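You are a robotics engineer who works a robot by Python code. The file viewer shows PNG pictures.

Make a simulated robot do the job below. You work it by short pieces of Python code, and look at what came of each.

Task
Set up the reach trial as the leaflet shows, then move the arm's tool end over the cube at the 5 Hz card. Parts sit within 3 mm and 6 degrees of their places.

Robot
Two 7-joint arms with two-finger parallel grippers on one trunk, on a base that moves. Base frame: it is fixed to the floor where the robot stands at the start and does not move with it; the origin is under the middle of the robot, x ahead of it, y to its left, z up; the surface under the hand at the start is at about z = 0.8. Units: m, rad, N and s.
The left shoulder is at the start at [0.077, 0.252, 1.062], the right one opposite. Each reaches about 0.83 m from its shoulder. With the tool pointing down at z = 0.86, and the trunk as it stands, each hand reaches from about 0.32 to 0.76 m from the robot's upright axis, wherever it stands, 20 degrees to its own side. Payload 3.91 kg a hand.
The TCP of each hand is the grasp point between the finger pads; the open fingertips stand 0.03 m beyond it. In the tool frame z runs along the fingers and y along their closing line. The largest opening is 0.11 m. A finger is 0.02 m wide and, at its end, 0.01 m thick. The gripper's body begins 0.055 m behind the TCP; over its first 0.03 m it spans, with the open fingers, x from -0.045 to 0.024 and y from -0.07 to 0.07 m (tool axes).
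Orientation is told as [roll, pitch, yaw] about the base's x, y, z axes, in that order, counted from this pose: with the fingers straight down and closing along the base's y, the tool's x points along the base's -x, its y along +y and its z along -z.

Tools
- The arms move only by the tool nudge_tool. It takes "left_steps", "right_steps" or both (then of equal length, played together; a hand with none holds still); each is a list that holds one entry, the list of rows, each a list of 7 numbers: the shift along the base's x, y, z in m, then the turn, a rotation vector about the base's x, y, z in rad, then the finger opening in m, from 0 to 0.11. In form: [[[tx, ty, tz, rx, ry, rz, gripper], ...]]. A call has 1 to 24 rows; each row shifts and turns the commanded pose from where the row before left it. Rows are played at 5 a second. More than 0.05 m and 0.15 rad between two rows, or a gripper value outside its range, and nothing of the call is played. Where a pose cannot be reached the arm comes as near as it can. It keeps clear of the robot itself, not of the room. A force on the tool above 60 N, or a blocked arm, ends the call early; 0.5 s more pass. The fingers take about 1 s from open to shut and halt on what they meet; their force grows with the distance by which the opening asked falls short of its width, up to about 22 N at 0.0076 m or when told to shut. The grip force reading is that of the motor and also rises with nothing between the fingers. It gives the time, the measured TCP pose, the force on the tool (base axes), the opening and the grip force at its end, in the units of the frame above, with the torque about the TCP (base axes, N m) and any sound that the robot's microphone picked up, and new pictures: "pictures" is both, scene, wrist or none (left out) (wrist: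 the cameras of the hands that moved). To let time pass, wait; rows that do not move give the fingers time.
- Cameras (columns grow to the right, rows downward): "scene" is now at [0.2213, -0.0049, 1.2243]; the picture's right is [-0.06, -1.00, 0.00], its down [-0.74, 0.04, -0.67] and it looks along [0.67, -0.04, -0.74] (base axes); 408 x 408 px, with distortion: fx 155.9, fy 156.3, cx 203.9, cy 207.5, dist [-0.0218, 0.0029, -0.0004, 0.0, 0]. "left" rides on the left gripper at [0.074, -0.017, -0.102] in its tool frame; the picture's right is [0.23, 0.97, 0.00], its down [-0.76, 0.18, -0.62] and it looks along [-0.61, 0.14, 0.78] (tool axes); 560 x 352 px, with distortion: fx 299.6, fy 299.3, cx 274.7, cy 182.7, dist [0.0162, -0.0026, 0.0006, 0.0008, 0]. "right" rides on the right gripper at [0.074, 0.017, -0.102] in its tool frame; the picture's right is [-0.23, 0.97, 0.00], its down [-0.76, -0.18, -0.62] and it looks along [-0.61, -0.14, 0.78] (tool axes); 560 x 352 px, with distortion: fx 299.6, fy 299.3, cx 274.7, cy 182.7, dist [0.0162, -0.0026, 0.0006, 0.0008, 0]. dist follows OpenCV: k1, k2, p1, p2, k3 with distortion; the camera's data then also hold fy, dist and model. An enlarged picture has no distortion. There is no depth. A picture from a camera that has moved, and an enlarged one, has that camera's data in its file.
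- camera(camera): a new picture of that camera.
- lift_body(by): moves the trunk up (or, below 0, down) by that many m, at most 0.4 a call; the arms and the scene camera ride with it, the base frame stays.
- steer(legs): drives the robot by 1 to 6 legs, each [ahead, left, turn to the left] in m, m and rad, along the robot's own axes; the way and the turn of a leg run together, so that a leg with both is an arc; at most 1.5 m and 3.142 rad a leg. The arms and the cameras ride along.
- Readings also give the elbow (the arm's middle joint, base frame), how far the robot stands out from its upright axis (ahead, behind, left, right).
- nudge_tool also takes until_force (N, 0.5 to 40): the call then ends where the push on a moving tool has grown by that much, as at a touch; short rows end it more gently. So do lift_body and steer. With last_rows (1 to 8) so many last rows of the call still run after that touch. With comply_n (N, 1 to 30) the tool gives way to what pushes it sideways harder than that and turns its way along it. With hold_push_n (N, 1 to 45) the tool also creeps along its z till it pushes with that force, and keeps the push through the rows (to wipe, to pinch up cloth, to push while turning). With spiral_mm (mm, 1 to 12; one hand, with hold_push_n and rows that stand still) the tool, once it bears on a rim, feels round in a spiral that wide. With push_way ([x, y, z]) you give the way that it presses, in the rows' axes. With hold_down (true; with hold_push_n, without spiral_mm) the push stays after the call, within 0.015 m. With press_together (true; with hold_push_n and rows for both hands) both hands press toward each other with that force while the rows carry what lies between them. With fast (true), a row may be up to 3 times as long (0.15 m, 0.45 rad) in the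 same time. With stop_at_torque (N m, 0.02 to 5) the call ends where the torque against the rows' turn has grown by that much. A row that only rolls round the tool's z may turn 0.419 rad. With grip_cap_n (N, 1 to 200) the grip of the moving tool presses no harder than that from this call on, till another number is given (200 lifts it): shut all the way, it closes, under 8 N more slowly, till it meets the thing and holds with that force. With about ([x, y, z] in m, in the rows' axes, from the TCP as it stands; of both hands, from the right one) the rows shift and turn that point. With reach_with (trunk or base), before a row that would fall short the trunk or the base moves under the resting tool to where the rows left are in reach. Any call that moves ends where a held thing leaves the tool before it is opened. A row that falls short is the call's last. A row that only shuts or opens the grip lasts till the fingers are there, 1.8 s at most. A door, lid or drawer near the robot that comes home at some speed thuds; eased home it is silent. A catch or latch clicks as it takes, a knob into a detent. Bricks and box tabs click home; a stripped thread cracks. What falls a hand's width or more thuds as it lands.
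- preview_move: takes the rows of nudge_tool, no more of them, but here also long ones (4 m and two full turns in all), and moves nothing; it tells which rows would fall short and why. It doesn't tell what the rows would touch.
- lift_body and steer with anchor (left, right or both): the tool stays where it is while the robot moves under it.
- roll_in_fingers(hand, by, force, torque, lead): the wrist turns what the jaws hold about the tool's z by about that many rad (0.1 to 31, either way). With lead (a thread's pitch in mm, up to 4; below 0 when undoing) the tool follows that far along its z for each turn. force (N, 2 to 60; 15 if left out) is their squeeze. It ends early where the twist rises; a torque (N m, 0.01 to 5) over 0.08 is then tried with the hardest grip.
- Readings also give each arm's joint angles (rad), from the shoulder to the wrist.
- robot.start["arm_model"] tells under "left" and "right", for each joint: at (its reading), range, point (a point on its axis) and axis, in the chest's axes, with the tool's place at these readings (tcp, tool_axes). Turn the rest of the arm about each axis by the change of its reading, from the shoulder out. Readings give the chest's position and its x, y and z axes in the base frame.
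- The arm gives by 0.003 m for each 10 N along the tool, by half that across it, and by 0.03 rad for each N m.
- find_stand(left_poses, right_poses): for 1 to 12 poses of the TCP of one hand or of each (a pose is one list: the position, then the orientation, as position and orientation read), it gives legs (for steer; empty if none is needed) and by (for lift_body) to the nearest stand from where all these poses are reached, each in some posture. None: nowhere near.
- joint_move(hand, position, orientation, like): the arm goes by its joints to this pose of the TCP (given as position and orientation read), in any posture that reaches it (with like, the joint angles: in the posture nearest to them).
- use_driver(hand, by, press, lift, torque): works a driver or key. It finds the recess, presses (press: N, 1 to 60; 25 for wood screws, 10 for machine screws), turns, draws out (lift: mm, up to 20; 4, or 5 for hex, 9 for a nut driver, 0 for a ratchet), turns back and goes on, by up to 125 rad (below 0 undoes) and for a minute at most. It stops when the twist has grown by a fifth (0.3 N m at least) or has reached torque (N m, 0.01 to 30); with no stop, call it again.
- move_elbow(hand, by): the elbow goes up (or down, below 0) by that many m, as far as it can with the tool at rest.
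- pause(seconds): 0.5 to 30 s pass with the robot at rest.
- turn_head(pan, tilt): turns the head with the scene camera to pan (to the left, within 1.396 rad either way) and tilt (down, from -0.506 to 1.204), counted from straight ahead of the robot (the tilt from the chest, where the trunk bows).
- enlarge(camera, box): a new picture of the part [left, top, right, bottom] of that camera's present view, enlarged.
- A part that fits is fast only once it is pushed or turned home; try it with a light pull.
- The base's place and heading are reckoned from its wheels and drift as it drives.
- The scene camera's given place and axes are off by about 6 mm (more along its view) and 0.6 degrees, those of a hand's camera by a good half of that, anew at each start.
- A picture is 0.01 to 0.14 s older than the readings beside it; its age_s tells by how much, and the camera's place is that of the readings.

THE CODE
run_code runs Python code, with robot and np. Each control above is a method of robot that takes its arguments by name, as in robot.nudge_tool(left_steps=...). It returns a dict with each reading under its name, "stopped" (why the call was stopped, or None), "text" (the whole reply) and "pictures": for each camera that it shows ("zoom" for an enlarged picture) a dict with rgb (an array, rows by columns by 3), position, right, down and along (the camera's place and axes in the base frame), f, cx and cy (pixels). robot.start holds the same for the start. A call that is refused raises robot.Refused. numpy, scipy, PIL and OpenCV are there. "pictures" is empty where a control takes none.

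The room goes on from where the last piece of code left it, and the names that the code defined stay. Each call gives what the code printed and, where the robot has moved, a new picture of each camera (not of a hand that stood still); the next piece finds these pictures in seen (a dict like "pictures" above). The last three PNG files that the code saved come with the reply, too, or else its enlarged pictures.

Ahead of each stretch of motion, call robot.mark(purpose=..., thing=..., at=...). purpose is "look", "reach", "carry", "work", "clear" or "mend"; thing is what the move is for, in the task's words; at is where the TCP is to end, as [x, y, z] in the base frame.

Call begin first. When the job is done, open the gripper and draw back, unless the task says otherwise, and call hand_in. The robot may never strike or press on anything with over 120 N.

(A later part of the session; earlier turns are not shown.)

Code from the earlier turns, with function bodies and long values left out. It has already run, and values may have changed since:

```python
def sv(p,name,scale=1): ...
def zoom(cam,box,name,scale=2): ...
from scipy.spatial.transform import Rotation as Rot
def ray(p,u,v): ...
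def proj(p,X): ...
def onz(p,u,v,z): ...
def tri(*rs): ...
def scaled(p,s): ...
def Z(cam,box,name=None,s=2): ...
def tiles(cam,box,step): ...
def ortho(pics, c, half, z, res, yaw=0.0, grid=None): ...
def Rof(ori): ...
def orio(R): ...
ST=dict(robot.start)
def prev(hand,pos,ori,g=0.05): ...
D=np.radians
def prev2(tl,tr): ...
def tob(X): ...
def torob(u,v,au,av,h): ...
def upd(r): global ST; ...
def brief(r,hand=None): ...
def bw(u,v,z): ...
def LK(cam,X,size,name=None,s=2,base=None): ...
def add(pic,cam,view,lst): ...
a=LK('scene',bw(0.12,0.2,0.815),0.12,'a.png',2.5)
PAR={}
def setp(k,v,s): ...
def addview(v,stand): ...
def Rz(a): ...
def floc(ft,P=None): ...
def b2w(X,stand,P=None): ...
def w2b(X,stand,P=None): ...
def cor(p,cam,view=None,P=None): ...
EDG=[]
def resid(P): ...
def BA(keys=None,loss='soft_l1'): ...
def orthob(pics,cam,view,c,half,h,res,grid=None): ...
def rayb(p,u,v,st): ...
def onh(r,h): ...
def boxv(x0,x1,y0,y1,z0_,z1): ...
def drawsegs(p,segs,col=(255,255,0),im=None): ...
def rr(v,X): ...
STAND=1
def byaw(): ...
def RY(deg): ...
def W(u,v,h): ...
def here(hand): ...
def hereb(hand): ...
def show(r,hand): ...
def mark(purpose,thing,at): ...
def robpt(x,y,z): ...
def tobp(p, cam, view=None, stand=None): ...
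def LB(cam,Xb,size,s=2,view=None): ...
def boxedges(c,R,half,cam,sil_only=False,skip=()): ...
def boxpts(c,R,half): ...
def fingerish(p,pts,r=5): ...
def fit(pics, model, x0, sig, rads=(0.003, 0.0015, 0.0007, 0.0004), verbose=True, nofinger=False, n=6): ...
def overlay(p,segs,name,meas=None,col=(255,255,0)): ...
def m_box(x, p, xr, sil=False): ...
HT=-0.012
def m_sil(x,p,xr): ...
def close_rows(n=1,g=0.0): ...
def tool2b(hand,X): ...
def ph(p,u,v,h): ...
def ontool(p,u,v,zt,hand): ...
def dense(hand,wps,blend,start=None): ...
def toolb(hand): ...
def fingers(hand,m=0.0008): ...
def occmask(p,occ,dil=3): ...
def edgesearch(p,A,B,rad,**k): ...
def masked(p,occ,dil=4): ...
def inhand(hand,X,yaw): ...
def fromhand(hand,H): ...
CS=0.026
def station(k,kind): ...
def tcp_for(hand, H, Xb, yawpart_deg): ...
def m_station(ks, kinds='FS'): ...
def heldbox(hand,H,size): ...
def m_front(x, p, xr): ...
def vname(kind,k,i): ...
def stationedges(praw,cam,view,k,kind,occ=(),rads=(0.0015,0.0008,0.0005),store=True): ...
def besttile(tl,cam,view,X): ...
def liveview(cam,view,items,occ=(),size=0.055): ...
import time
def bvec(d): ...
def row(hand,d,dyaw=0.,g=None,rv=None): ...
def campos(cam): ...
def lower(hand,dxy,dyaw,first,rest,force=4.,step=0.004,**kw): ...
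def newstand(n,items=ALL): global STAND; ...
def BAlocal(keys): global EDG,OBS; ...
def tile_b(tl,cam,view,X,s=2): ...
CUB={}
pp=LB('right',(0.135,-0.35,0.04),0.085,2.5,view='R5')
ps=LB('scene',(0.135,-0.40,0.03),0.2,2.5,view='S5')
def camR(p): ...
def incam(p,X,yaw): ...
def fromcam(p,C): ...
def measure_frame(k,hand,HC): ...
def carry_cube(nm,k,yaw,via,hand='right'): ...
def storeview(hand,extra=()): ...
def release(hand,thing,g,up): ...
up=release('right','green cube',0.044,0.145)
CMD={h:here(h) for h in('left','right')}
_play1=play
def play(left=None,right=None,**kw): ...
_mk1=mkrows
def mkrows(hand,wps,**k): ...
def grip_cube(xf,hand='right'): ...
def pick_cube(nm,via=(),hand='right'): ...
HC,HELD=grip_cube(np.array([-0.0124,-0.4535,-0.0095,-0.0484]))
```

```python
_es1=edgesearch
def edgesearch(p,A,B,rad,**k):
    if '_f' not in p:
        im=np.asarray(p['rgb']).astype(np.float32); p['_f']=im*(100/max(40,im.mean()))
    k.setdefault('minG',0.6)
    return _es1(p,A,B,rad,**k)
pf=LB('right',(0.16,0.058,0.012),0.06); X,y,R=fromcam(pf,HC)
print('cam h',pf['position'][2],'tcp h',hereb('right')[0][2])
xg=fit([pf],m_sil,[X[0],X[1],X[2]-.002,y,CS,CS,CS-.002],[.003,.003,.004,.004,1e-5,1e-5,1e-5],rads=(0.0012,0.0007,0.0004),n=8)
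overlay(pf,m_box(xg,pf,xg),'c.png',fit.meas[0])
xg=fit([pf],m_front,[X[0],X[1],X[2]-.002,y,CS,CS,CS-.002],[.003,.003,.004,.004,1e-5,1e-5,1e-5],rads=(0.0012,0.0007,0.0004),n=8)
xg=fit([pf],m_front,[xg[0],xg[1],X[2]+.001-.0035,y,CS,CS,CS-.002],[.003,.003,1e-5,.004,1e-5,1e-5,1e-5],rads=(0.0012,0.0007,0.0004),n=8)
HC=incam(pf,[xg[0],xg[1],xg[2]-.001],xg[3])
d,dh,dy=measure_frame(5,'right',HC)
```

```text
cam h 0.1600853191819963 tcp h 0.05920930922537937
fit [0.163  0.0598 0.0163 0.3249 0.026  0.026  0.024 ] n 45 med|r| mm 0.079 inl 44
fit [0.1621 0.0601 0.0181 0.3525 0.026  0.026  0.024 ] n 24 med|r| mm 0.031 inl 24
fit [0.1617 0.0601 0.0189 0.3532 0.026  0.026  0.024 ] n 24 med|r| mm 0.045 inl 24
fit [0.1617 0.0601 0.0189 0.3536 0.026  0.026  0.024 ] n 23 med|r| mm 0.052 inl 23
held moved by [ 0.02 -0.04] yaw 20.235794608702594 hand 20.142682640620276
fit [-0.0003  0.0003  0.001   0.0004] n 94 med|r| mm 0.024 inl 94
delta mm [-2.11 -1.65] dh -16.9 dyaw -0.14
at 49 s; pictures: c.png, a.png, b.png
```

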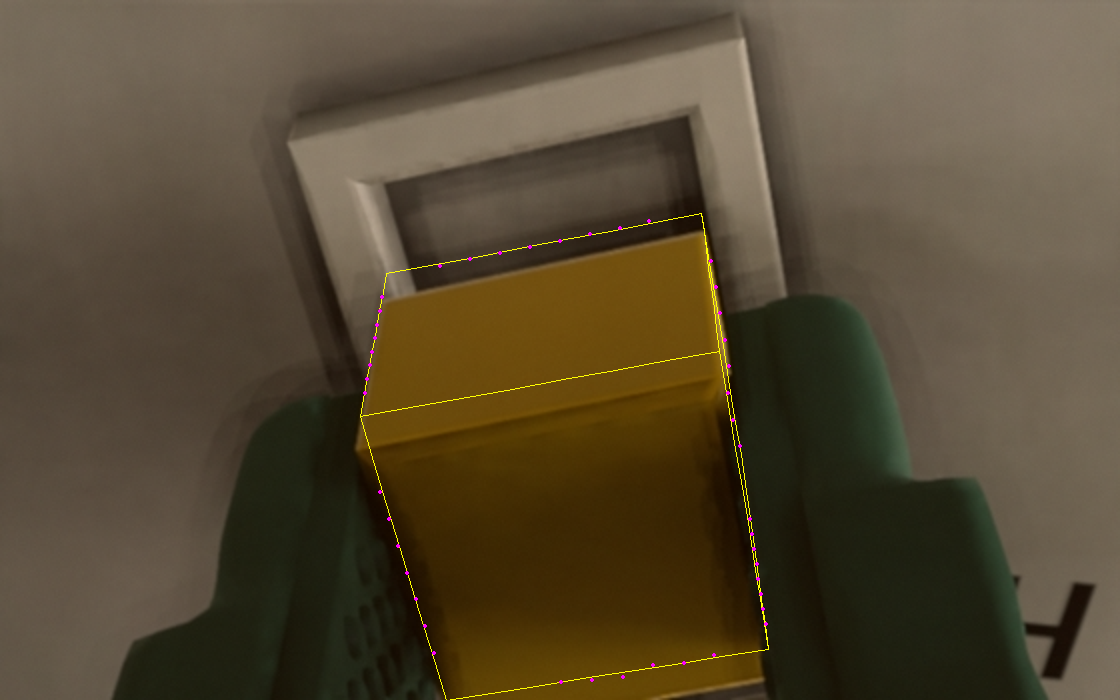

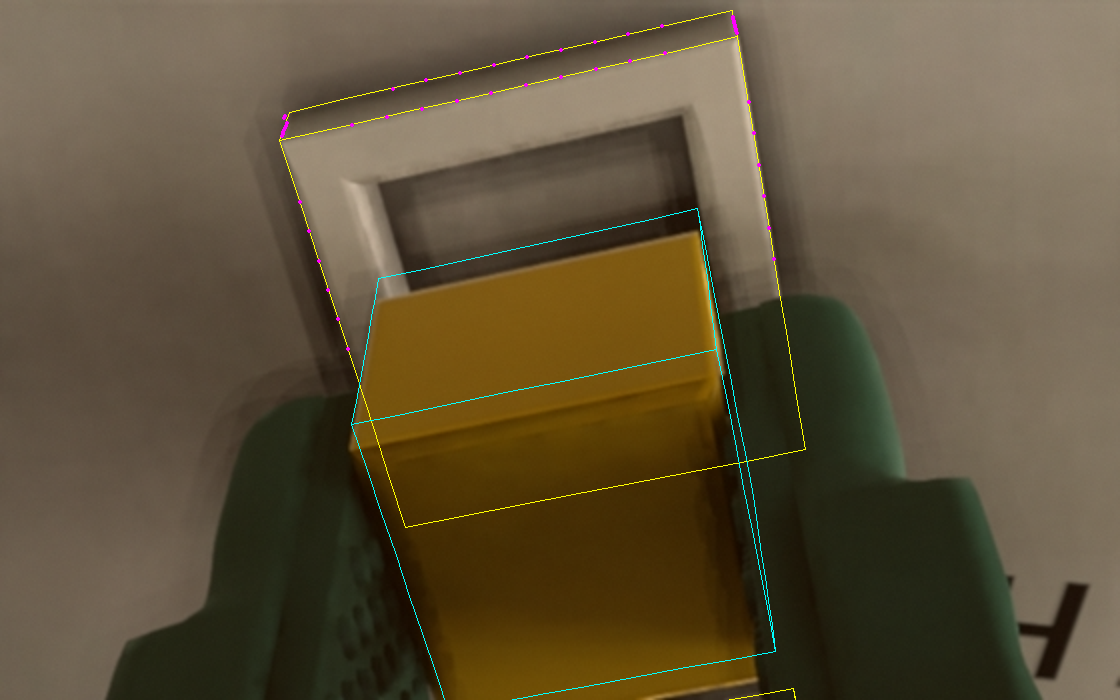

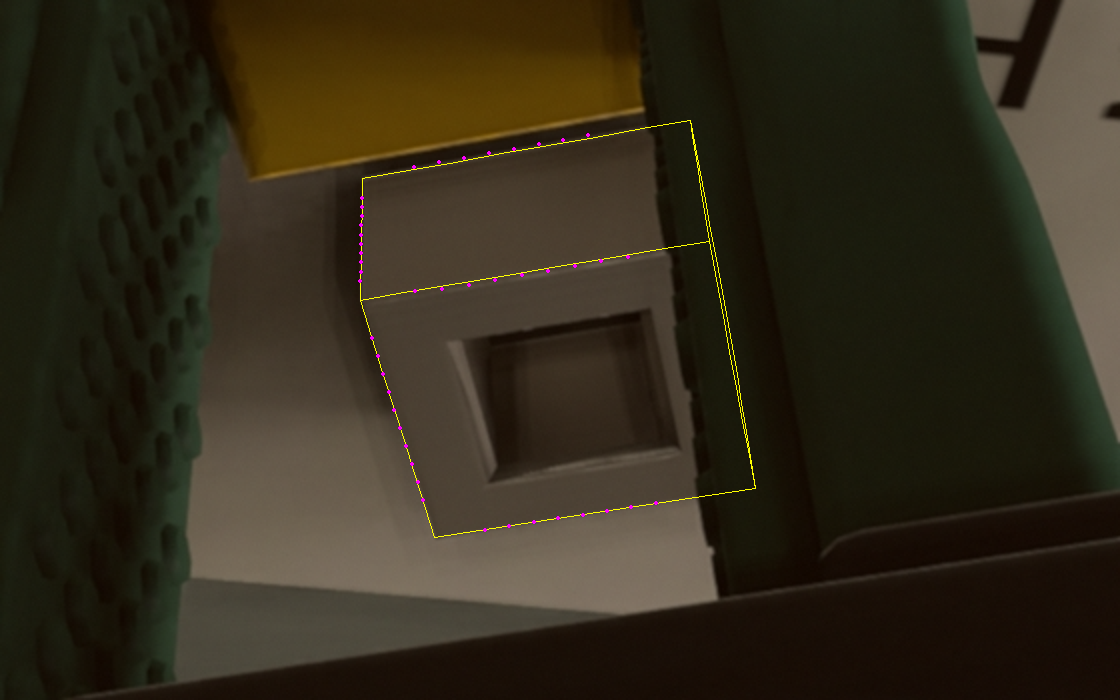

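```python
def alongray(p,X,h):
    X=np.asarray(X,float); o=p['position']; return o+(X-o)*(h-o[2])/(X[2]-o[2])
X0=np.array([0.1618,0.0603,0.0224]); e=Rz(0.3535)@np.array([-CS/2,0,0])
X1=alongray(pf,X0+e,0.0205)-e
xg=fit([pf],m_front,[*X1,0.3535,CS,CS,CS-.002],[.003,.003,1e-5,.004,1e-5,1e-5,1e-5],rads=(0.0006,0.0004),n=8)
HC=incam(pf,[xg[0],xg[1],xg[2]-.001],xg[3])
d,dh,dy=measure_frame(5,'right',HC)
```

```text
fit [0.1627 0.06   0.0205 0.3374 0.026  0.026  0.024 ] n 24 med|r| mm 0.085 inl 24
fit [0.1627 0.06   0.0205 0.3365 0.026  0.026  0.024 ] n 24 med|r| mm 0.084 inl 24
held moved by [ 0.   -0.01] yaw 19.33030747716702 hand 20.142682640620276
fit [-0.0003  0.0003  0.001   0.0006] n 85 med|r| mm 0.026 inl 84
delta mm [-3.11 -1.57] dh -18.4 dyaw -0.14
at 49 s; pictures: a.png, b.png
```

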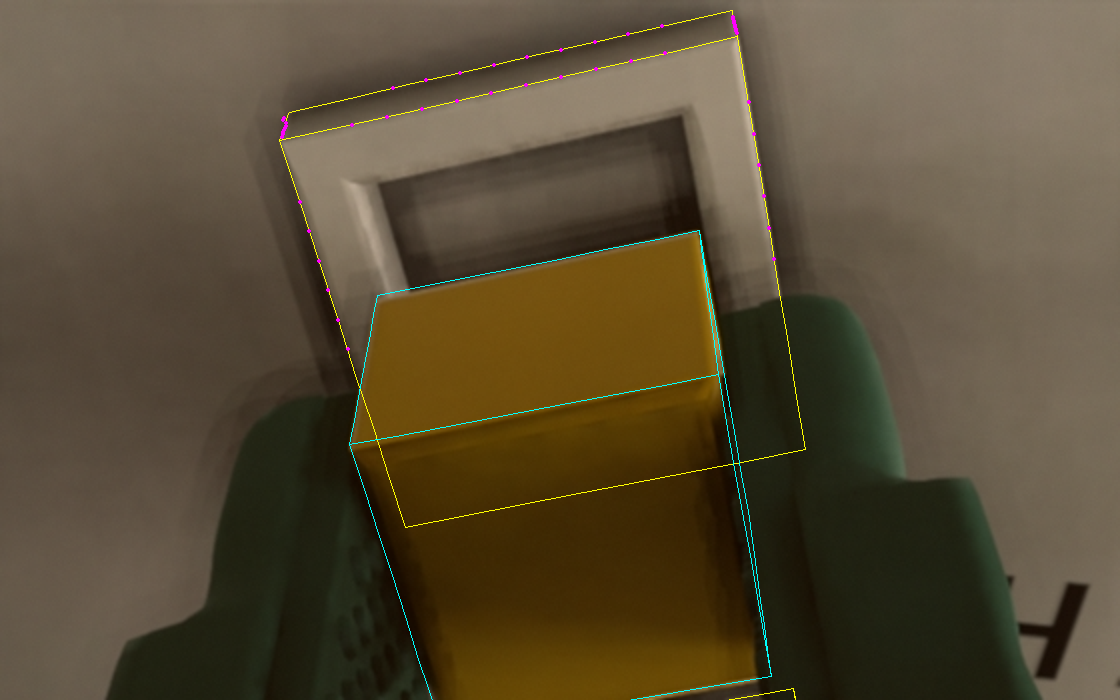

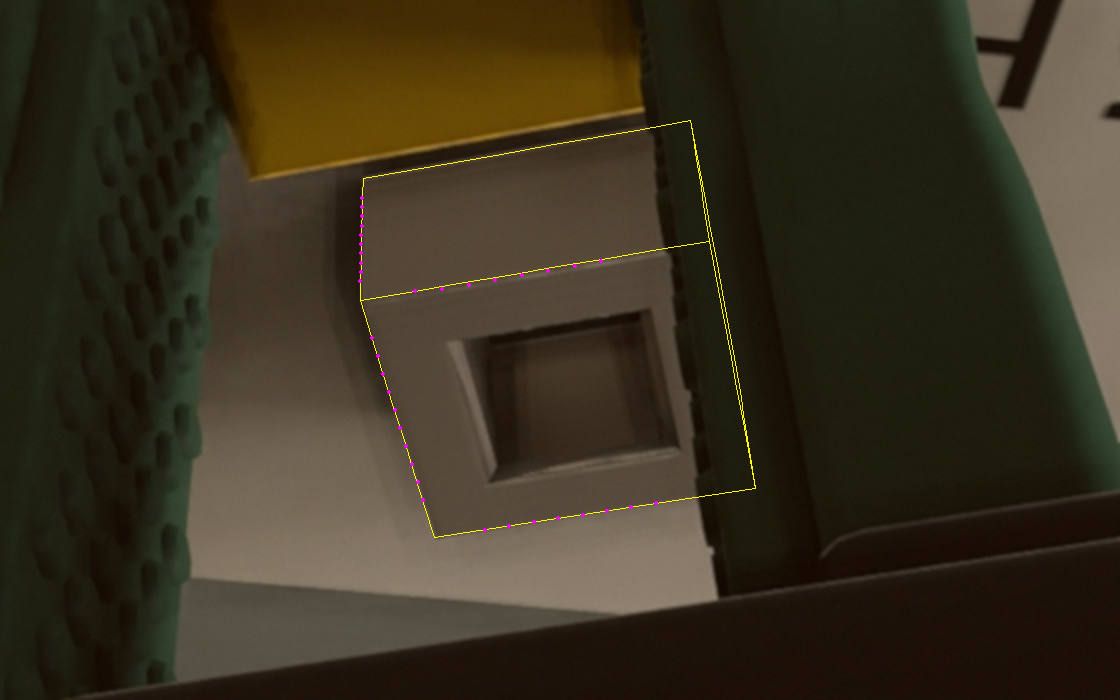

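```python
storeview('right',[heldbox('right',HELD,[CS+.004]*3)])
r=lower('right',d,0,0.007,-dh-0.007+0.004)
sv(LB('right',(0.16,0.058,0.008),0.06),'a.png')
```

```text
R12 ['-', '-', 1, 3, 5, 4, '-', '-']
   [right] rows 6 moved-commanded (board, mm) [-1.1 -0.3  2.7]
right t=51.4 b=[0.1584 0.0576 0.0395] yaw=20.14 rp=[-0.06 -0.06] F=[-0.2, 1.2, 1.1] T=[-0.05, 0.0, 0.03] w=0.0252 gf=12.8 elbow=[ 0.0978 -0.2438  0.2302] q=[2.073, 0.367, -1.55, 1.609, -1.628, 1.573, -2.028] stopped=stopped in row 6 (right hand): the force on the tool changed by as much as was asked; the commanded pose now lies on the row's line, as far along as the tool got
   > right joints allow a turn about the tool's z of: [5.061, -0.873]
   > stopped in row 6 (right hand): the force on the tool changed by as much as was asked; the commanded pose now lies on the row's line, as far along as the tool got
   went (mm): camera [ -4.7  -2.6 -17.9] tcp [ -4.3  -1.8 -19.7]
at 51 s; pictures: scene, right, a.png
```

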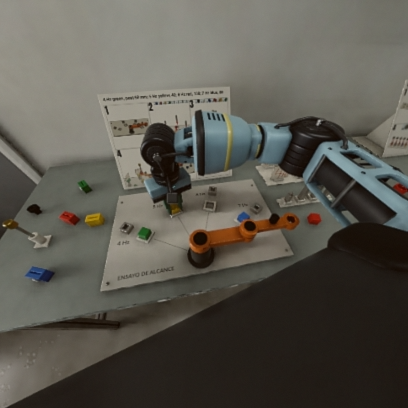

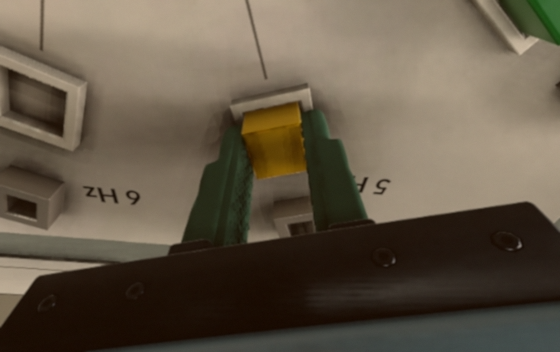

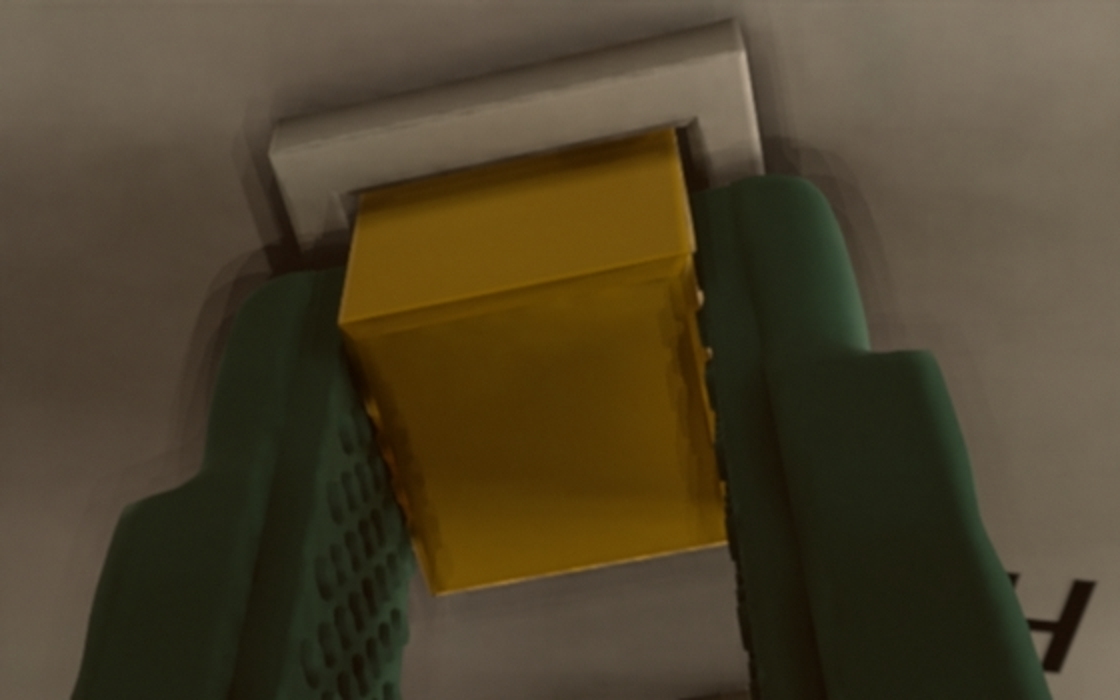

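```python
def grip_cube(xf,hand='right'):
    H=inhand(hand,[xf[0],xf[1],xf[2]-.001],xf[3]); off=xf[:2]-hereb(hand)[0][:2]
    if abs(H[0][1])>0.004 or abs(H[0][0])>0.005:
        play(**{hand:[row(hand,(off[0],off[1],0))]}); H=(H[0]*[0,0,1],H[1])
    r=play(**{hand:close_rows()},grip_cap_n=15); show(r,hand)
    assert 0.023<r[hand+'_grip_width']<0.027
    p=LB(hand,(xf[0],xf[1],0.005),0.06); X,y=fromhand(hand,(H[0]*[1,0,1],0.))
    xg=fit([p],m_front,[X[0],X[1],xf[2],y,CS,CS,CS-.002],[.003,.003,1e-5,.005,1e-5,1e-5,1e-5],rads=(0.002,0.0012,0.0007,0.0004),n=8)
    e=Rz(y)@np.array([-CS/2,0,0]); xg[:3]=alongray(p,xg[:3]+e,-0.0103)-e
    overlay(p,m_box(xg,p,xg),'c.png',fit.meas[0])
    return incam(p,[xg[0],xg[1],xg[2]-.001],xg[3]),inhand(hand,[xg[0],xg[1],xg[2]-.001],y)
up=release('right','yellow cube',0.044,0.145)
HC,HELD=pick_cube('red',via=[up,(W(0.07,-0.25,0.15),RY(-10))]); print(HELD)
d,dh,dy=carry_cube('red',6,-20,[(W(0.075,-0.24,0.145),RY(-20))])
```

```text
[right] rows 1 moved-commanded (board, mm) [ 0.   0.  -0.1]
   [right] rows 16 moved-commanded (board, mm) [-0.8 -0.6  1.1]
right t=55.6 b=[ 0.0487 -0.3748  0.03  ] yaw=-20.94 rp=[-0.11 -0.11] F=[-0.1, -0.2, -0.2] T=[0.03, -0.01, 0.02] w=0.0482 gf=0.1 elbow=[-0.196  -0.5597  0.2527] q=[1.976, 1.765, -1.531, 2.283, -1.627, 1.463, -2.032] stopped=None
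   > right joints allow a turn about the tool's z of: [4.887, -0.873]
fit [ 0.0505 -0.3733 -0.0106 -0.3575  0.026   0.026   0.024 ] n 36 med|r| mm 0.086 inl 34
in tool [-0.001   0.0021  0.0416] 0.4564675878139458
   [right] rows 1 moved-commanded (board, mm) [ 1.7  2.  -0.7]
right t=56.7 b=[ 0.0504 -0.3728  0.0293] yaw=-20.94 rp=[-0.11 -0.17] F=[-0.3, -0.3, -0.8] T=[0.01, -0.01, 0.01] w=0.0248 gf=14.3 elbow=[-0.1971 -0.5563  0.2542] q=[1.974, 1.763, -1.531, 2.285, -1.628, 1.463, -2.028] stopped=None
   > right joints allow a turn about the tool's z of: [4.887, -0.873]
fit [ 0.0507 -0.3739 -0.0106 -0.3692  0.026   0.026   0.024 ] n 24 med|r| mm 0.142 inl 24
(array([-0.0004, -0.0007,  0.0406]), np.float64(0.0))
   [right] rows 13 moved-commanded (board, mm) [-0.9 -1.7  1.4]
right t=59.8 b=[ 0.1599 -0.0569  0.068 ] yaw=-19.91 rp=[ 0.11 -0.17] F=[0.4, -0.1, 0.1] T=[0.03, -0.02, -0.01] w=0.0248 gf=14.5 elbow=[ 0.0735 -0.3531  0.2406] q=[2.098, 0.698, -1.492, 1.862, -1.587, 1.632, -1.408] stopped=None
   > right joints allow a turn about the tool's z of: [4.363, -1.571]
fit [ 0.1614 -0.0562  0.0285 -0.3547  0.026   0.026   0.024 ] n 24 med|r| mm 0.040 inl 24
held moved by [0.03 0.08] yaw -20.32752615175946 hand -19.907067239024254
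fit [ 0.0002  0.0008  0.0018 -0.001 ] n 81 med|r| mm 0.019 inl 81
delta mm [-1.33 -1.29] dh -25.7 dyaw -0.18
at 60 s; pictures: scene, right, c.png, a.png, b.png
```

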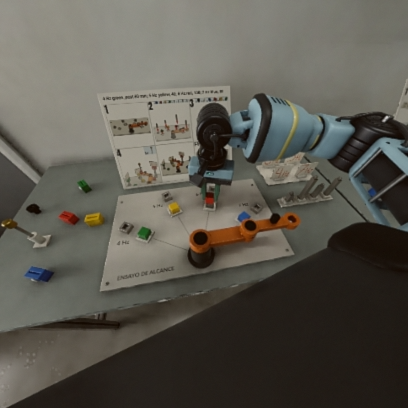

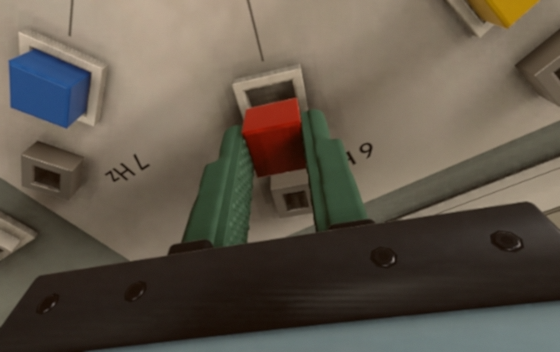

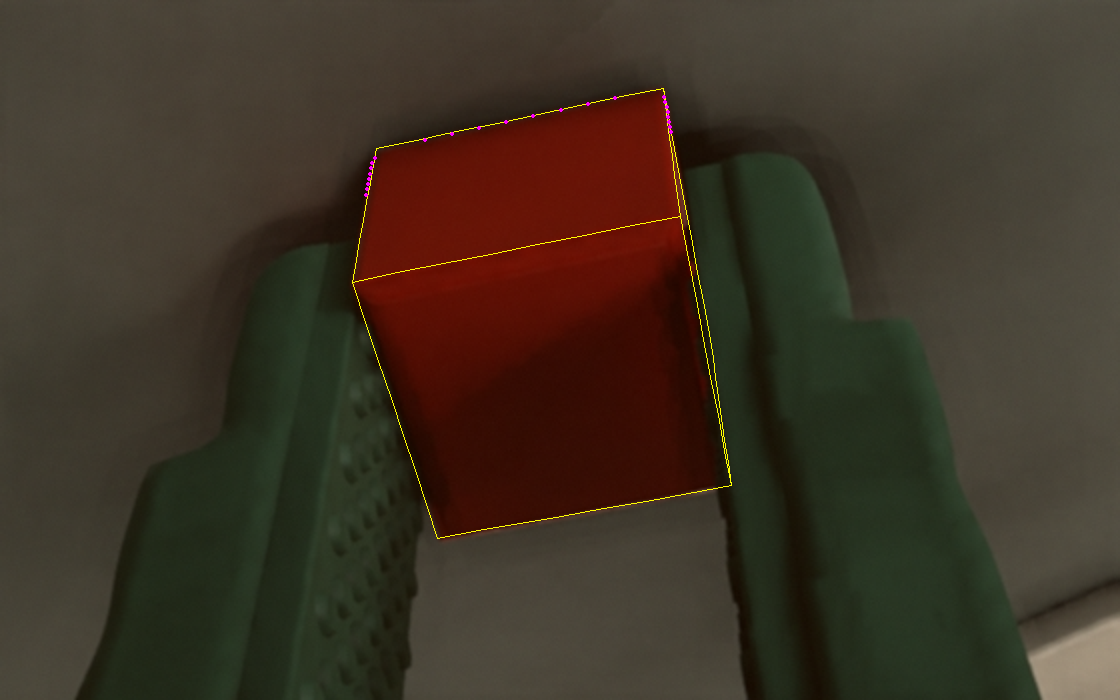

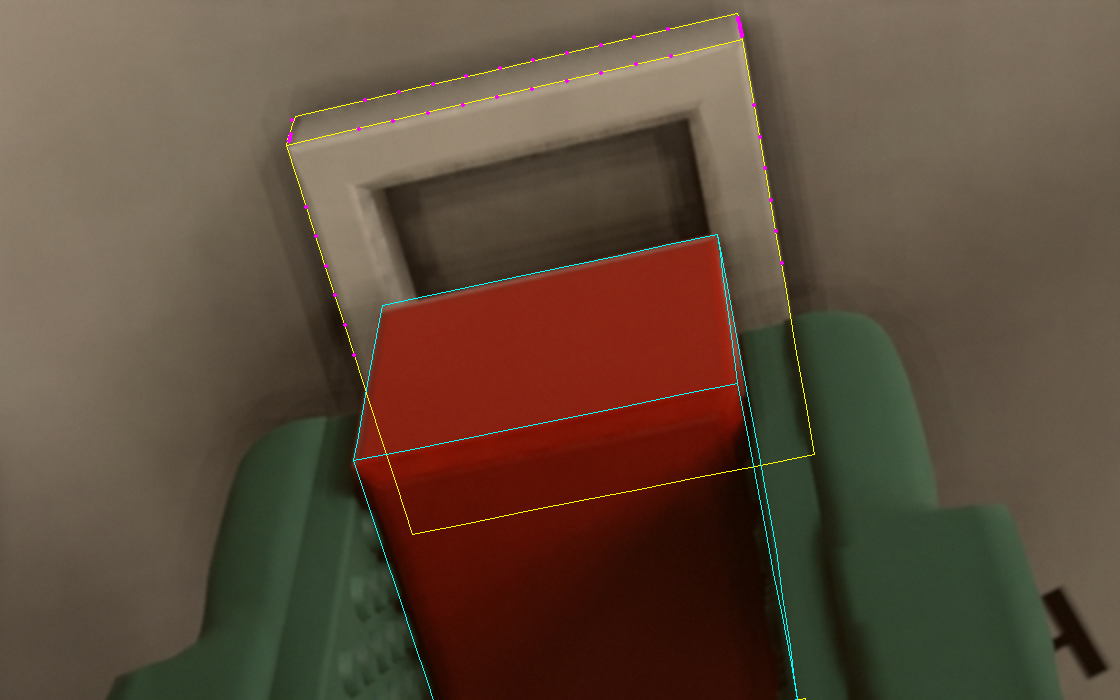

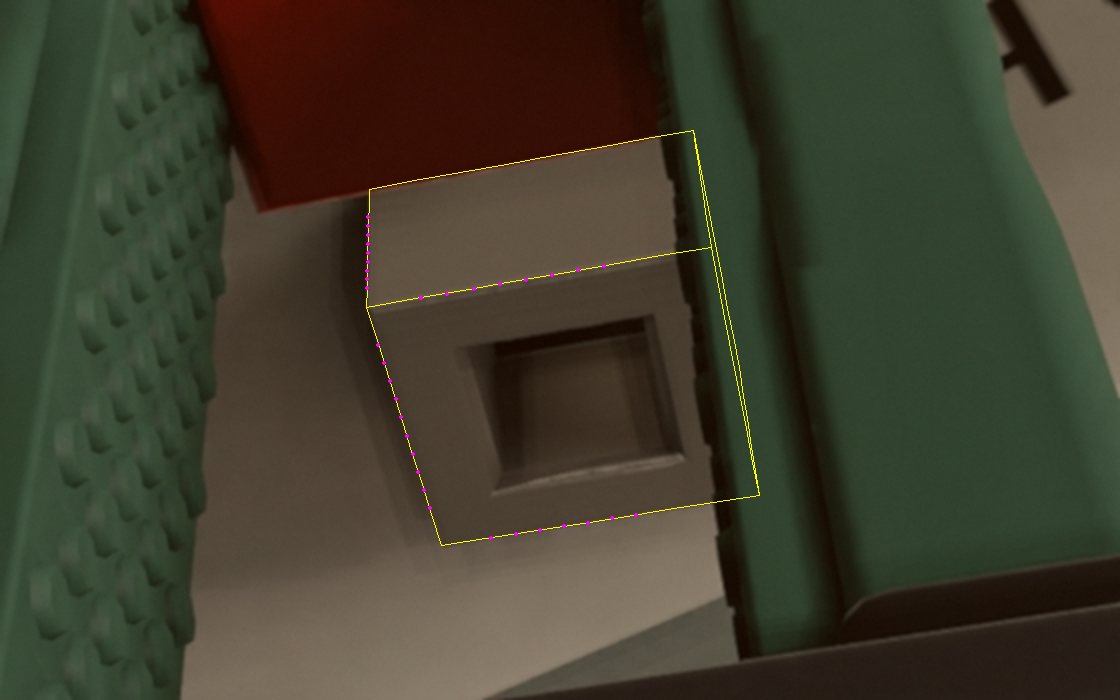

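```python
storeview('right',[heldbox('right',HELD,[CS+.004]*3)])
r=lower('right',d,0,0.010,-dh-0.010+0.004)
sv(LB('right',(0.16,-0.058,0.008),0.06),'a.png')
# posts: triangulate shoulder corners from the two stored zooms
for nm,a_,b_ in (('100 near-left',(486,679),(549,330)),('100 near-right',(329,713),(600,321)),('40 near-left',(1002,263),(188,562)),('40 near-right',(862,297),(243,552)),
                 ('100 spigot nl',(459,768),(566,292)),('40 spigot nl',(983,340),(212,519)),('holder100 nl',(546,194),(323,630)),('holder40 nl',(1020,83),(124,658)),('holder40 nl bottom',(1006,47),(106,694))):
    print(nm,tri(ray(pp,*a_),ray(ps,*b_)))
```

```text
R13 ['-', '-', '-', 2, 3, 3, 4, 4]
   [right] rows 7 moved-commanded (board, mm) [-0.2 -0.5  3.6]
right t=61.9 b=[ 0.1584 -0.0587  0.0419] yaw=-19.91 rp=[ 0.11 -0.29] F=[0.0, -0.1, 0.1] T=[0.01, 0.0, 0.0] w=0.0248 gf=14.7 elbow=[ 0.073  -0.3511  0.2269] q=[2.053, 0.703, -1.511, 1.868, -1.634, 1.593, -1.407] stopped=stopped in row 7 (right hand): the force on the tool changed by as much as was asked; the commanded pose now lies on the row's line, as far along as the tool got
   > right joints allow a turn about the tool's z of: [4.363, -1.571]
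   > stopped in row 7 (right hand): the force on the tool changed by as much as was asked; the commanded pose now lies on the row's line, as far along as the tool got
   went (mm): camera [ -1.7  -0.7 -26.2] tcp [ -1.5  -1.8 -26.1]
100 near-left (array([ 0.1276, -0.3688,  0.0949]), [0.0005718202271010587, 0.000571820227101041])
100 near-right (array([ 0.129 , -0.3827,  0.0933]), [0.00010846083435815424, 0.00010846083435821067])
40 near-left (array([ 0.1287, -0.3188,  0.0327]), [0.00032575551666113564, 0.0003257555166611506])
40 near-right (array([ 0.1291, -0.3325,  0.0327]), [0.00018271081079437027, 0.0001827108107944521])
100 spigot nl (array([ 0.1321, -0.3721,  0.1007]), [0.000560780822822659, 0.0005607808228226464])
40 spigot nl (array([ 0.132 , -0.322 ,  0.0423]), [5.05322511225634e-05, 5.053225112247248e-05])
holder100 nl (array([ 0.1224, -0.3624,  0.0064]), [0.0004056230609675859, 0.0004056230609675506])
holder40 nl (array([ 0.1228, -0.3127,  0.006 ]), [0.0007149152010471384, 0.0007149152010471187])
holder40 nl bottom (array([ 0.1226, -0.313 , -0.0064]), [6.927424378523733e-05, 6.927424378527945e-05])
at 62 s; pictures: scene, right, a.png
```

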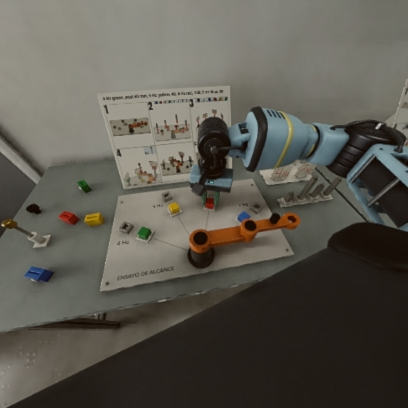

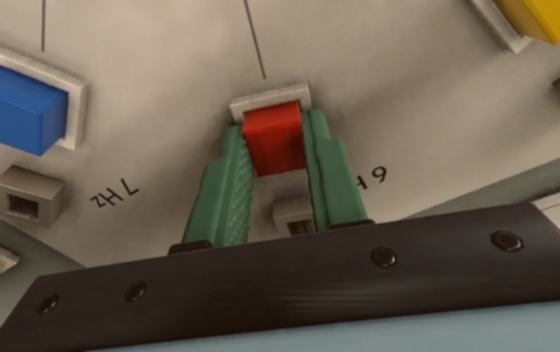

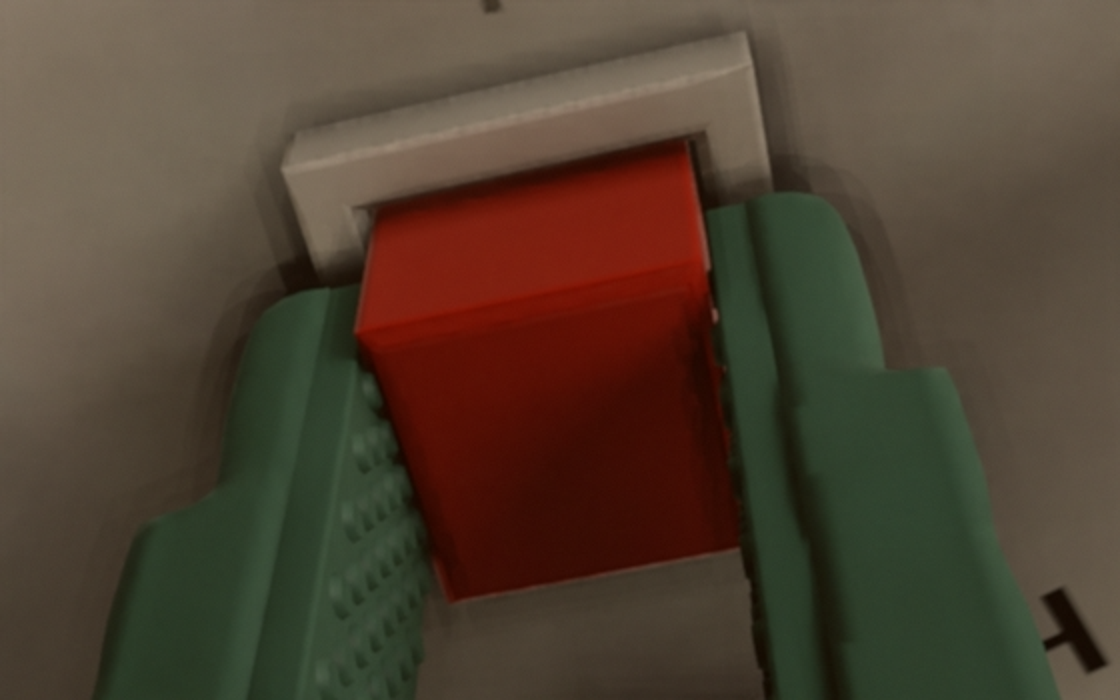

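```python
t=time.time(); s,SD=BA(); print(time.time()-t,len(EDG))
for k in PAR:
    if k[0]!='v' or k in('vR11','vR12','vR13','vL3'): print(k,np.round(PAR[k]*1e3,2) if k!='ang' else np.degrees(PAR[k]),np.round(SD[k]*1e3,2))
pp=tobp(dict(pp['raw'],rgb=pp['rgb']),'right','R5'); ps=tobp(dict(ps['raw'],rgb=ps['rgb']),'scene','S5')
for nm,a_,b_ in (('100 near-left',(486,679),(549,330)),('100 near-right',(329,713),(600,321)),('40 near-left',(1002,263),(188,562)),('40 near-right',(862,297),(243,552))):
    print(nm,tri(ray(pp,*a_),ray(ps,*b_)))
```

```text
58.863914251327515 253
bd0 [ 527.74  112.32 -295.43] [0.81 0.83 1.67]
bd1 [ 531.05  118.13 -284.36] [0.72 0.75 1.55]
zb [813.98] [2.02]
ang [ 60.0429  19.9718 -20.0139 -60.0007] [0.51 0.36 0.32 0.37]
rf [170.09] [0.2]
rs [235.2] [0.27]
hf [19.11] [0.03]
hs [13.96] [0.02]
zf [6.64] [0.05]
zs [15.72] [0.05]
brd [ -44.71  263.33 -249.31  250.  ] [0.47 0.7  0.41 1.  ]
cscene [-0.56  1.44 -4.88 -2.99  1.5   1.1 ] [0.93 1.37 1.78 0.86 1.23 1.27]
cleft [ 2.16 -1.86 -1.67 -1.66 -3.22  3.73] [0.86 1.31 1.73 1.12 1.49 1.35]
cright [-0.34  0.86  0.8  -1.74  2.07 -1.45] [0.71 1.29 1.72 1.13 1.05 1.22]
vL3 [ 0.08  0.06 -0.05 -0.06  0.02  0.02] [0.44 0.42 0.45 0.98 0.98 0.99]
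bd2 [ 529.59  114.41 -297.24] [0.74 0.75 1.39]
vR11 [ 0.47 -0.04 -0.71  0.17  0.54  0.11] [0.48 0.38 0.49 0.98 1.06 0.99]
vR12 [-0.06  0.1  -0.15 -0.18 -0.32  0.22] [0.43 0.39 0.39 0.93 0.92 0.78]
vR13 [-0.67 -0.07  0.45 -0.11  0.29  0.54] [0.4  0.32 0.37 0.88 0.85 0.72]
100 near-left (array([ 0.1269, -0.3682,  0.0953]), [0.00036103208790768906, 0.0003610320879077005])
100 near-right (array([ 0.1283, -0.382 ,  0.0938]), [9.498615913438349e-05, 9.498615913439281e-05])
40 near-left (array([ 0.1283, -0.3184,  0.033 ]), [0.0002366449124406404, 0.00023664491244059052])
40 near-right (array([ 0.1286, -0.332 ,  0.0331]), [9.564235910264385e-05, 9.564235910268535e-05])
at 62 s; pictures: none, as the robot has not moved
```

```python
PW=0.014; HP=-0.007
POST={100:(0.1350,-0.3752),80:(0.1353,-0.4752),60:(0.1353,-0.4252),40:(0.1354,-0.3252)}
GH={100:0.085,80:0.070,60:0.055,40:0.042}
def Rpost(x): return Rot.from_rotvec([-x[5],x[4],0]).as_matrix()@Rz(x[3])
def m_post(L,z0=0.,z1=None,spig=True):
    def model(x,p,xr):
        segs=[]; zt=L if z1 is None else z1
        parts=[(z0,zt,PW/2,z0>0,z1 is not None)]+([(L,L+0.009,0.004,True,False)] if spig and z1 is None else [])
        for a,b,h,nobot,notop in parts:
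            g=lambda x:(np.array(x[:3])+Rpost(x)@[0,0,(a+b)/2],Rpost(x),np.array([h,h,(b-a)/2]))
            V=boxpts(*g(x))
            for i,j in boxedges(*g(xr),p['position']):
                if nobot and not(i&1) and not(j&1): continue
                if notop and (i&1) and (j&1): continue
                segs.append((V[i],V[j]))
        return segs
    return model
def reach_post(L,via,hand='right'):
    u,v=POST[L]; mark('reach','%d mm post'%L,W(u,v,GH[L]))
    rows=mkrows(hand,list(via)+[(W(u,v,max(0.165,GH[L]+0.08) if L==100 else GH[L]+0.085),RY(0),0.036),(W(u,v,GH[L]),None)],blend=[0.05]+[0.08]*(len(via)-1)+[0.035],v=0.045)
    r=play(**{hand:rows}); show(r,hand); assert not r['stopped']
    p=LB(hand,(u,v,HP+L*1e-3*0.6),0.085); md=m_post(L*1e-3,0.015)
    q=masked(p,fingers(hand))
    x=fit([q],md,[u,v,HP,0,0,0],[.003,.003,.001,.05,.01,.01],rads=(0.003,0.0015,0.0007,0.0004),n=8)
    overlay(p,md(x,p,x),'a.png',fit.meas[0]); print('in tool',inhand(hand,x[:3],x[3]),np.degrees(x[3:]))
    return x
up=release('right','red cube',0.044,0.17)
xp=reach_post(100,[up])
```

```text
[right] rows 1 moved-commanded (board, mm) [-0.   0.1  0. ]
   [right] rows 13 moved-commanded (board, mm) [ 0.2  0.5 -0.7]
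right t=65.4 b=[ 0.1351 -0.3747  0.0843] yaw=-0.04 rp=[-0.06  0.23] F=[0.0, 0.1, -0.6] T=[-0.02, 0.0, 0.01] w=0.0363 gf=0.1 elbow=[-0.1191 -0.5419  0.2468] q=[1.981, 1.532, -1.33, 1.979, -1.539, 1.656, -2.471] stopped=None
   > right joints allow a turn about the tool's z of: [5.411, -0.524]
fit [ 0.1355 -0.3748 -0.007  -0.0023 -0.008   0.0014] n 101 med|r| mm 0.073 inl 91
in tool (array([-0.0008, -0.    ,  0.0914]), np.float64(-0.0014949137647041846)) [-0.1295 -0.4599  0.0798]
at 65 s; pictures: scene, right, a.png
```

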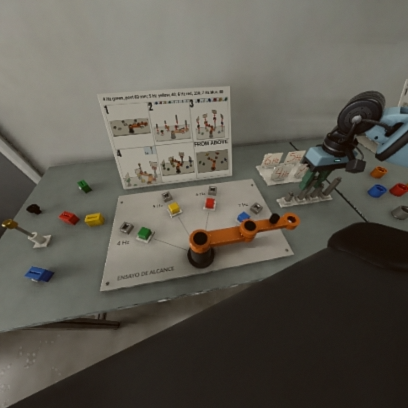

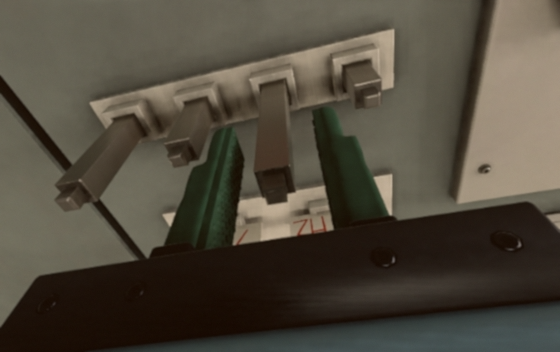

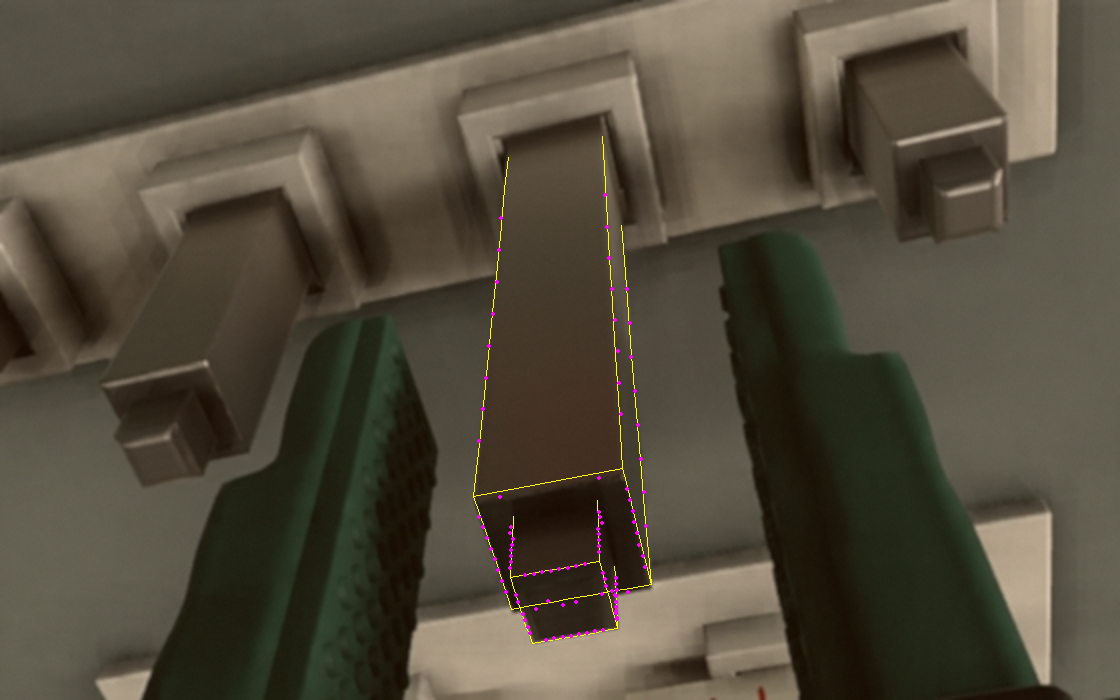

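```python
def grip_post(L,x,hand='right'):
    H=inhand(hand,x[:3],x[3])
    assert abs(H[0][0])<0.004 and abs(H[0][1])<0.003,H
    r=play(**{hand:close_rows()},grip_cap_n=200); show(r,hand); assert 0.011<r[hand+'_grip_width']<0.0145
    p=LB(hand,(x[0],x[1],HP+L*1e-3*0.6),0.085)
    X=np.array(x[:3]); X[2]=HP
    return incam(p,X,D(hereb(hand)[1])),(inhand(hand,X,0)[0]*[1,0,1],0.)
def measure_socket(k,L,hand='right',scene=True):
    Sx,a=station(k,'S'); F,_=station(k,'F'); Lm=L*1e-3
    pk=LB(hand,(Sx[0],Sx[1],0.024),0.055); X,y,R=fromcam(pk,HC)
    pt=LB(hand,X+[0,0,Lm*0.65],0.085)
    md=m_post(Lm); fg=fingers(hand,0.0003)
    ztop=hereb(hand)[0][2]-0.03
    x=fit([masked(pk,fg),masked(pt,fg)],md,[*X,y,R[0,2],R[1,2]],[.002,.002,.0007,.004,.006,.006],rads=(0.0015,0.0008,0.0004),n=8)
    overlay(pt,md(x,pt,x),'b.png',fit.meas[1]); m0=fit.meas[0]
    print('held moved by',np.round((x[:3]-X)*1e3,2),'tilt deg',np.degrees(x[4:]))
    postV=boxpts(x[:3]+Rpost(x)@[0,0,Lm/2],Rpost(x),np.array([.0075,.0075,Lm/2+.001]))
    cubeV=boxpts(np.r_[F,0.0135],Rz(a),np.array([.0135]*3))
    pf=LB(hand,(F[0],F[1],0.008),0.06); occ=fg+[postV,cubeV]; ms=m_station([k])
    xb=fit([masked(pk,occ),masked(pf,occ)],ms,[0,0,0,0],[.004,.004,.001,.01],n=10,rads=(0.002,0.001,0.0006,0.0004))
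    im=overlay(pk,ms(xb,pk,xb),None,fit.meas[0]+m0); drawsegs(pk,md(x,pk,x),(0,255,255),im).save('a.png')
    Sw=Rz(xb[3])@np.r_[Sx-F,0]+np.r_[F,0]+xb[:3]
    d=Sw[:2]-x[:2]; dh=Sw[2]-x[2]; dy=(np.degrees(a+xb[3])-hereb(hand)[1]+45)%90-45
    print('delta mm',np.round(d*1e3,2),'dh',round(dh*1e3,1),'dyaw',round(dy,2))
    if scene:
        try:
            ps=LB('scene',(Sx[0],Sx[1],0.03),0.08); xs=fit([masked(ps,occ)],ms,[0,0,0,0],[.004,.004,1e-5,.01],n=8,rads=(0.002,0.001,0.0006))
            Ss=Rz(xs[3])@np.r_[Sx-F,0]+np.r_[F,0]+xs[:3]; x2=x.copy(); x2[:3]+=Ss-Sw; m2=m_post(Lm,0,min(Lm,ztop-x[2]))
            x3=fit([masked(ps,fg)],m2,x2,[.002,.002,1e-5,1e-5,1e-5,1e-5],rads=(0.0012,0.0006),n=8)
            print('scene: delta mm',np.round((Ss-x3[:3])[:2]*1e3,2))
            im=overlay(ps,ms(xs,ps,xs),None,fit.meas[0]); drawsegs(ps,m2(x3,ps,x3),(0,255,255),im).save('c.png')
        except Exception as e: print('scene',e)
    return d,dh,dy,x
def carry_post(L,k,yaw,hbot,via=(),hand='right'):
    Sx,a=station(k,'S'); pt,Rt=tcp_for(hand,HELD,(Sx[0],Sx[1],0.036),yaw); p0=w2b(CMD[hand][0],STAND); off=HELD[0][2]
    mark('carry','%d mm post'%L,pt-[0,0,0.036])
    rows=mkrows(hand,[(W(p0[0],p0[1],hbot+off),None)]+[(W(u,v,h+off),RY(y)) for u,v,h,y in via]+[(pt+[0,0,max(hbot-0.036,0.04)],Rt),(pt,Rt)],blend=[0.025]+[0.08]*len(via)+[0.02],v=0.045)
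    rows=[[x*f for x in rows[0][:6]]+[rows[0][6]] for f in(.35,.65)]+rows[1:]
    r=play(**{hand:rows}); show(r,hand); assert not r['stopped']
    return measure_socket(k,L,hand)
HC,HELD=grip_post(100,xp)
d,dh,dy,xh=carry_post(100,6,-20,0.075)
```

```text
[right] rows 1 moved-commanded (board, mm) [0.  0.2 0. ]
right t=66.2 b=[ 0.1351 -0.3745  0.0843] yaw=-0.04 rp=[-0.06  0.23] F=[-0.3, 1.5, 0.1] T=[-0.01, -0.03, -0.01] w=0.0132 gf=21.4 elbow=[-0.1191 -0.5419  0.2468] q=[1.981, 1.532, -1.33, 1.979, -1.539, 1.656, -2.471] stopped=None
   > right joints allow a turn about the tool's z of: [5.411, -0.524]
   [right] rows 13 moved-commanded (board, mm) [-1.6  0.1  0.2]
right t=69.3 b=[ 0.2188 -0.0795  0.127 ] yaw=-20.04 rp=[ 0.11 -0.11] F=[0.2, 0.2, -0.2] T=[-0.02, -0.01, -0.02] w=0.0131 gf=22.3 elbow=[ 0.0768 -0.343   0.2584] q=[2.162, 0.679, -1.403, 1.628, -1.541, 1.752, -1.614] stopped=None
   > right joints allow a turn about the tool's z of: [4.538, -1.396]
fit [ 0.2205 -0.0792  0.0335 -0.3496 -0.0078 -0.0091] n 73 med|r| mm 0.072 inl 71
held moved by [ 0.26  0.43 -1.42] tilt deg [-0.4456 -0.5212]
fit [-0.0003  0.0016  0.0026 -0.0007] n 154 med|r| mm 0.059 inl 146
delta mm [0.21 0.21] dh -30.9 dyaw -0.01
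fit [ 0.0011 -0.0001 -0.     -0.0024] n 118 med|r| mm 0.266 inl 71
fit [ 0.2221 -0.0802  0.0309 -0.3496 -0.0078 -0.0091] n 30 med|r| mm 0.078 inl 21
scene: delta mm [-0.01 -0.59]
at 69 s; pictures: scene, right, b.png, a.png, c.png
```

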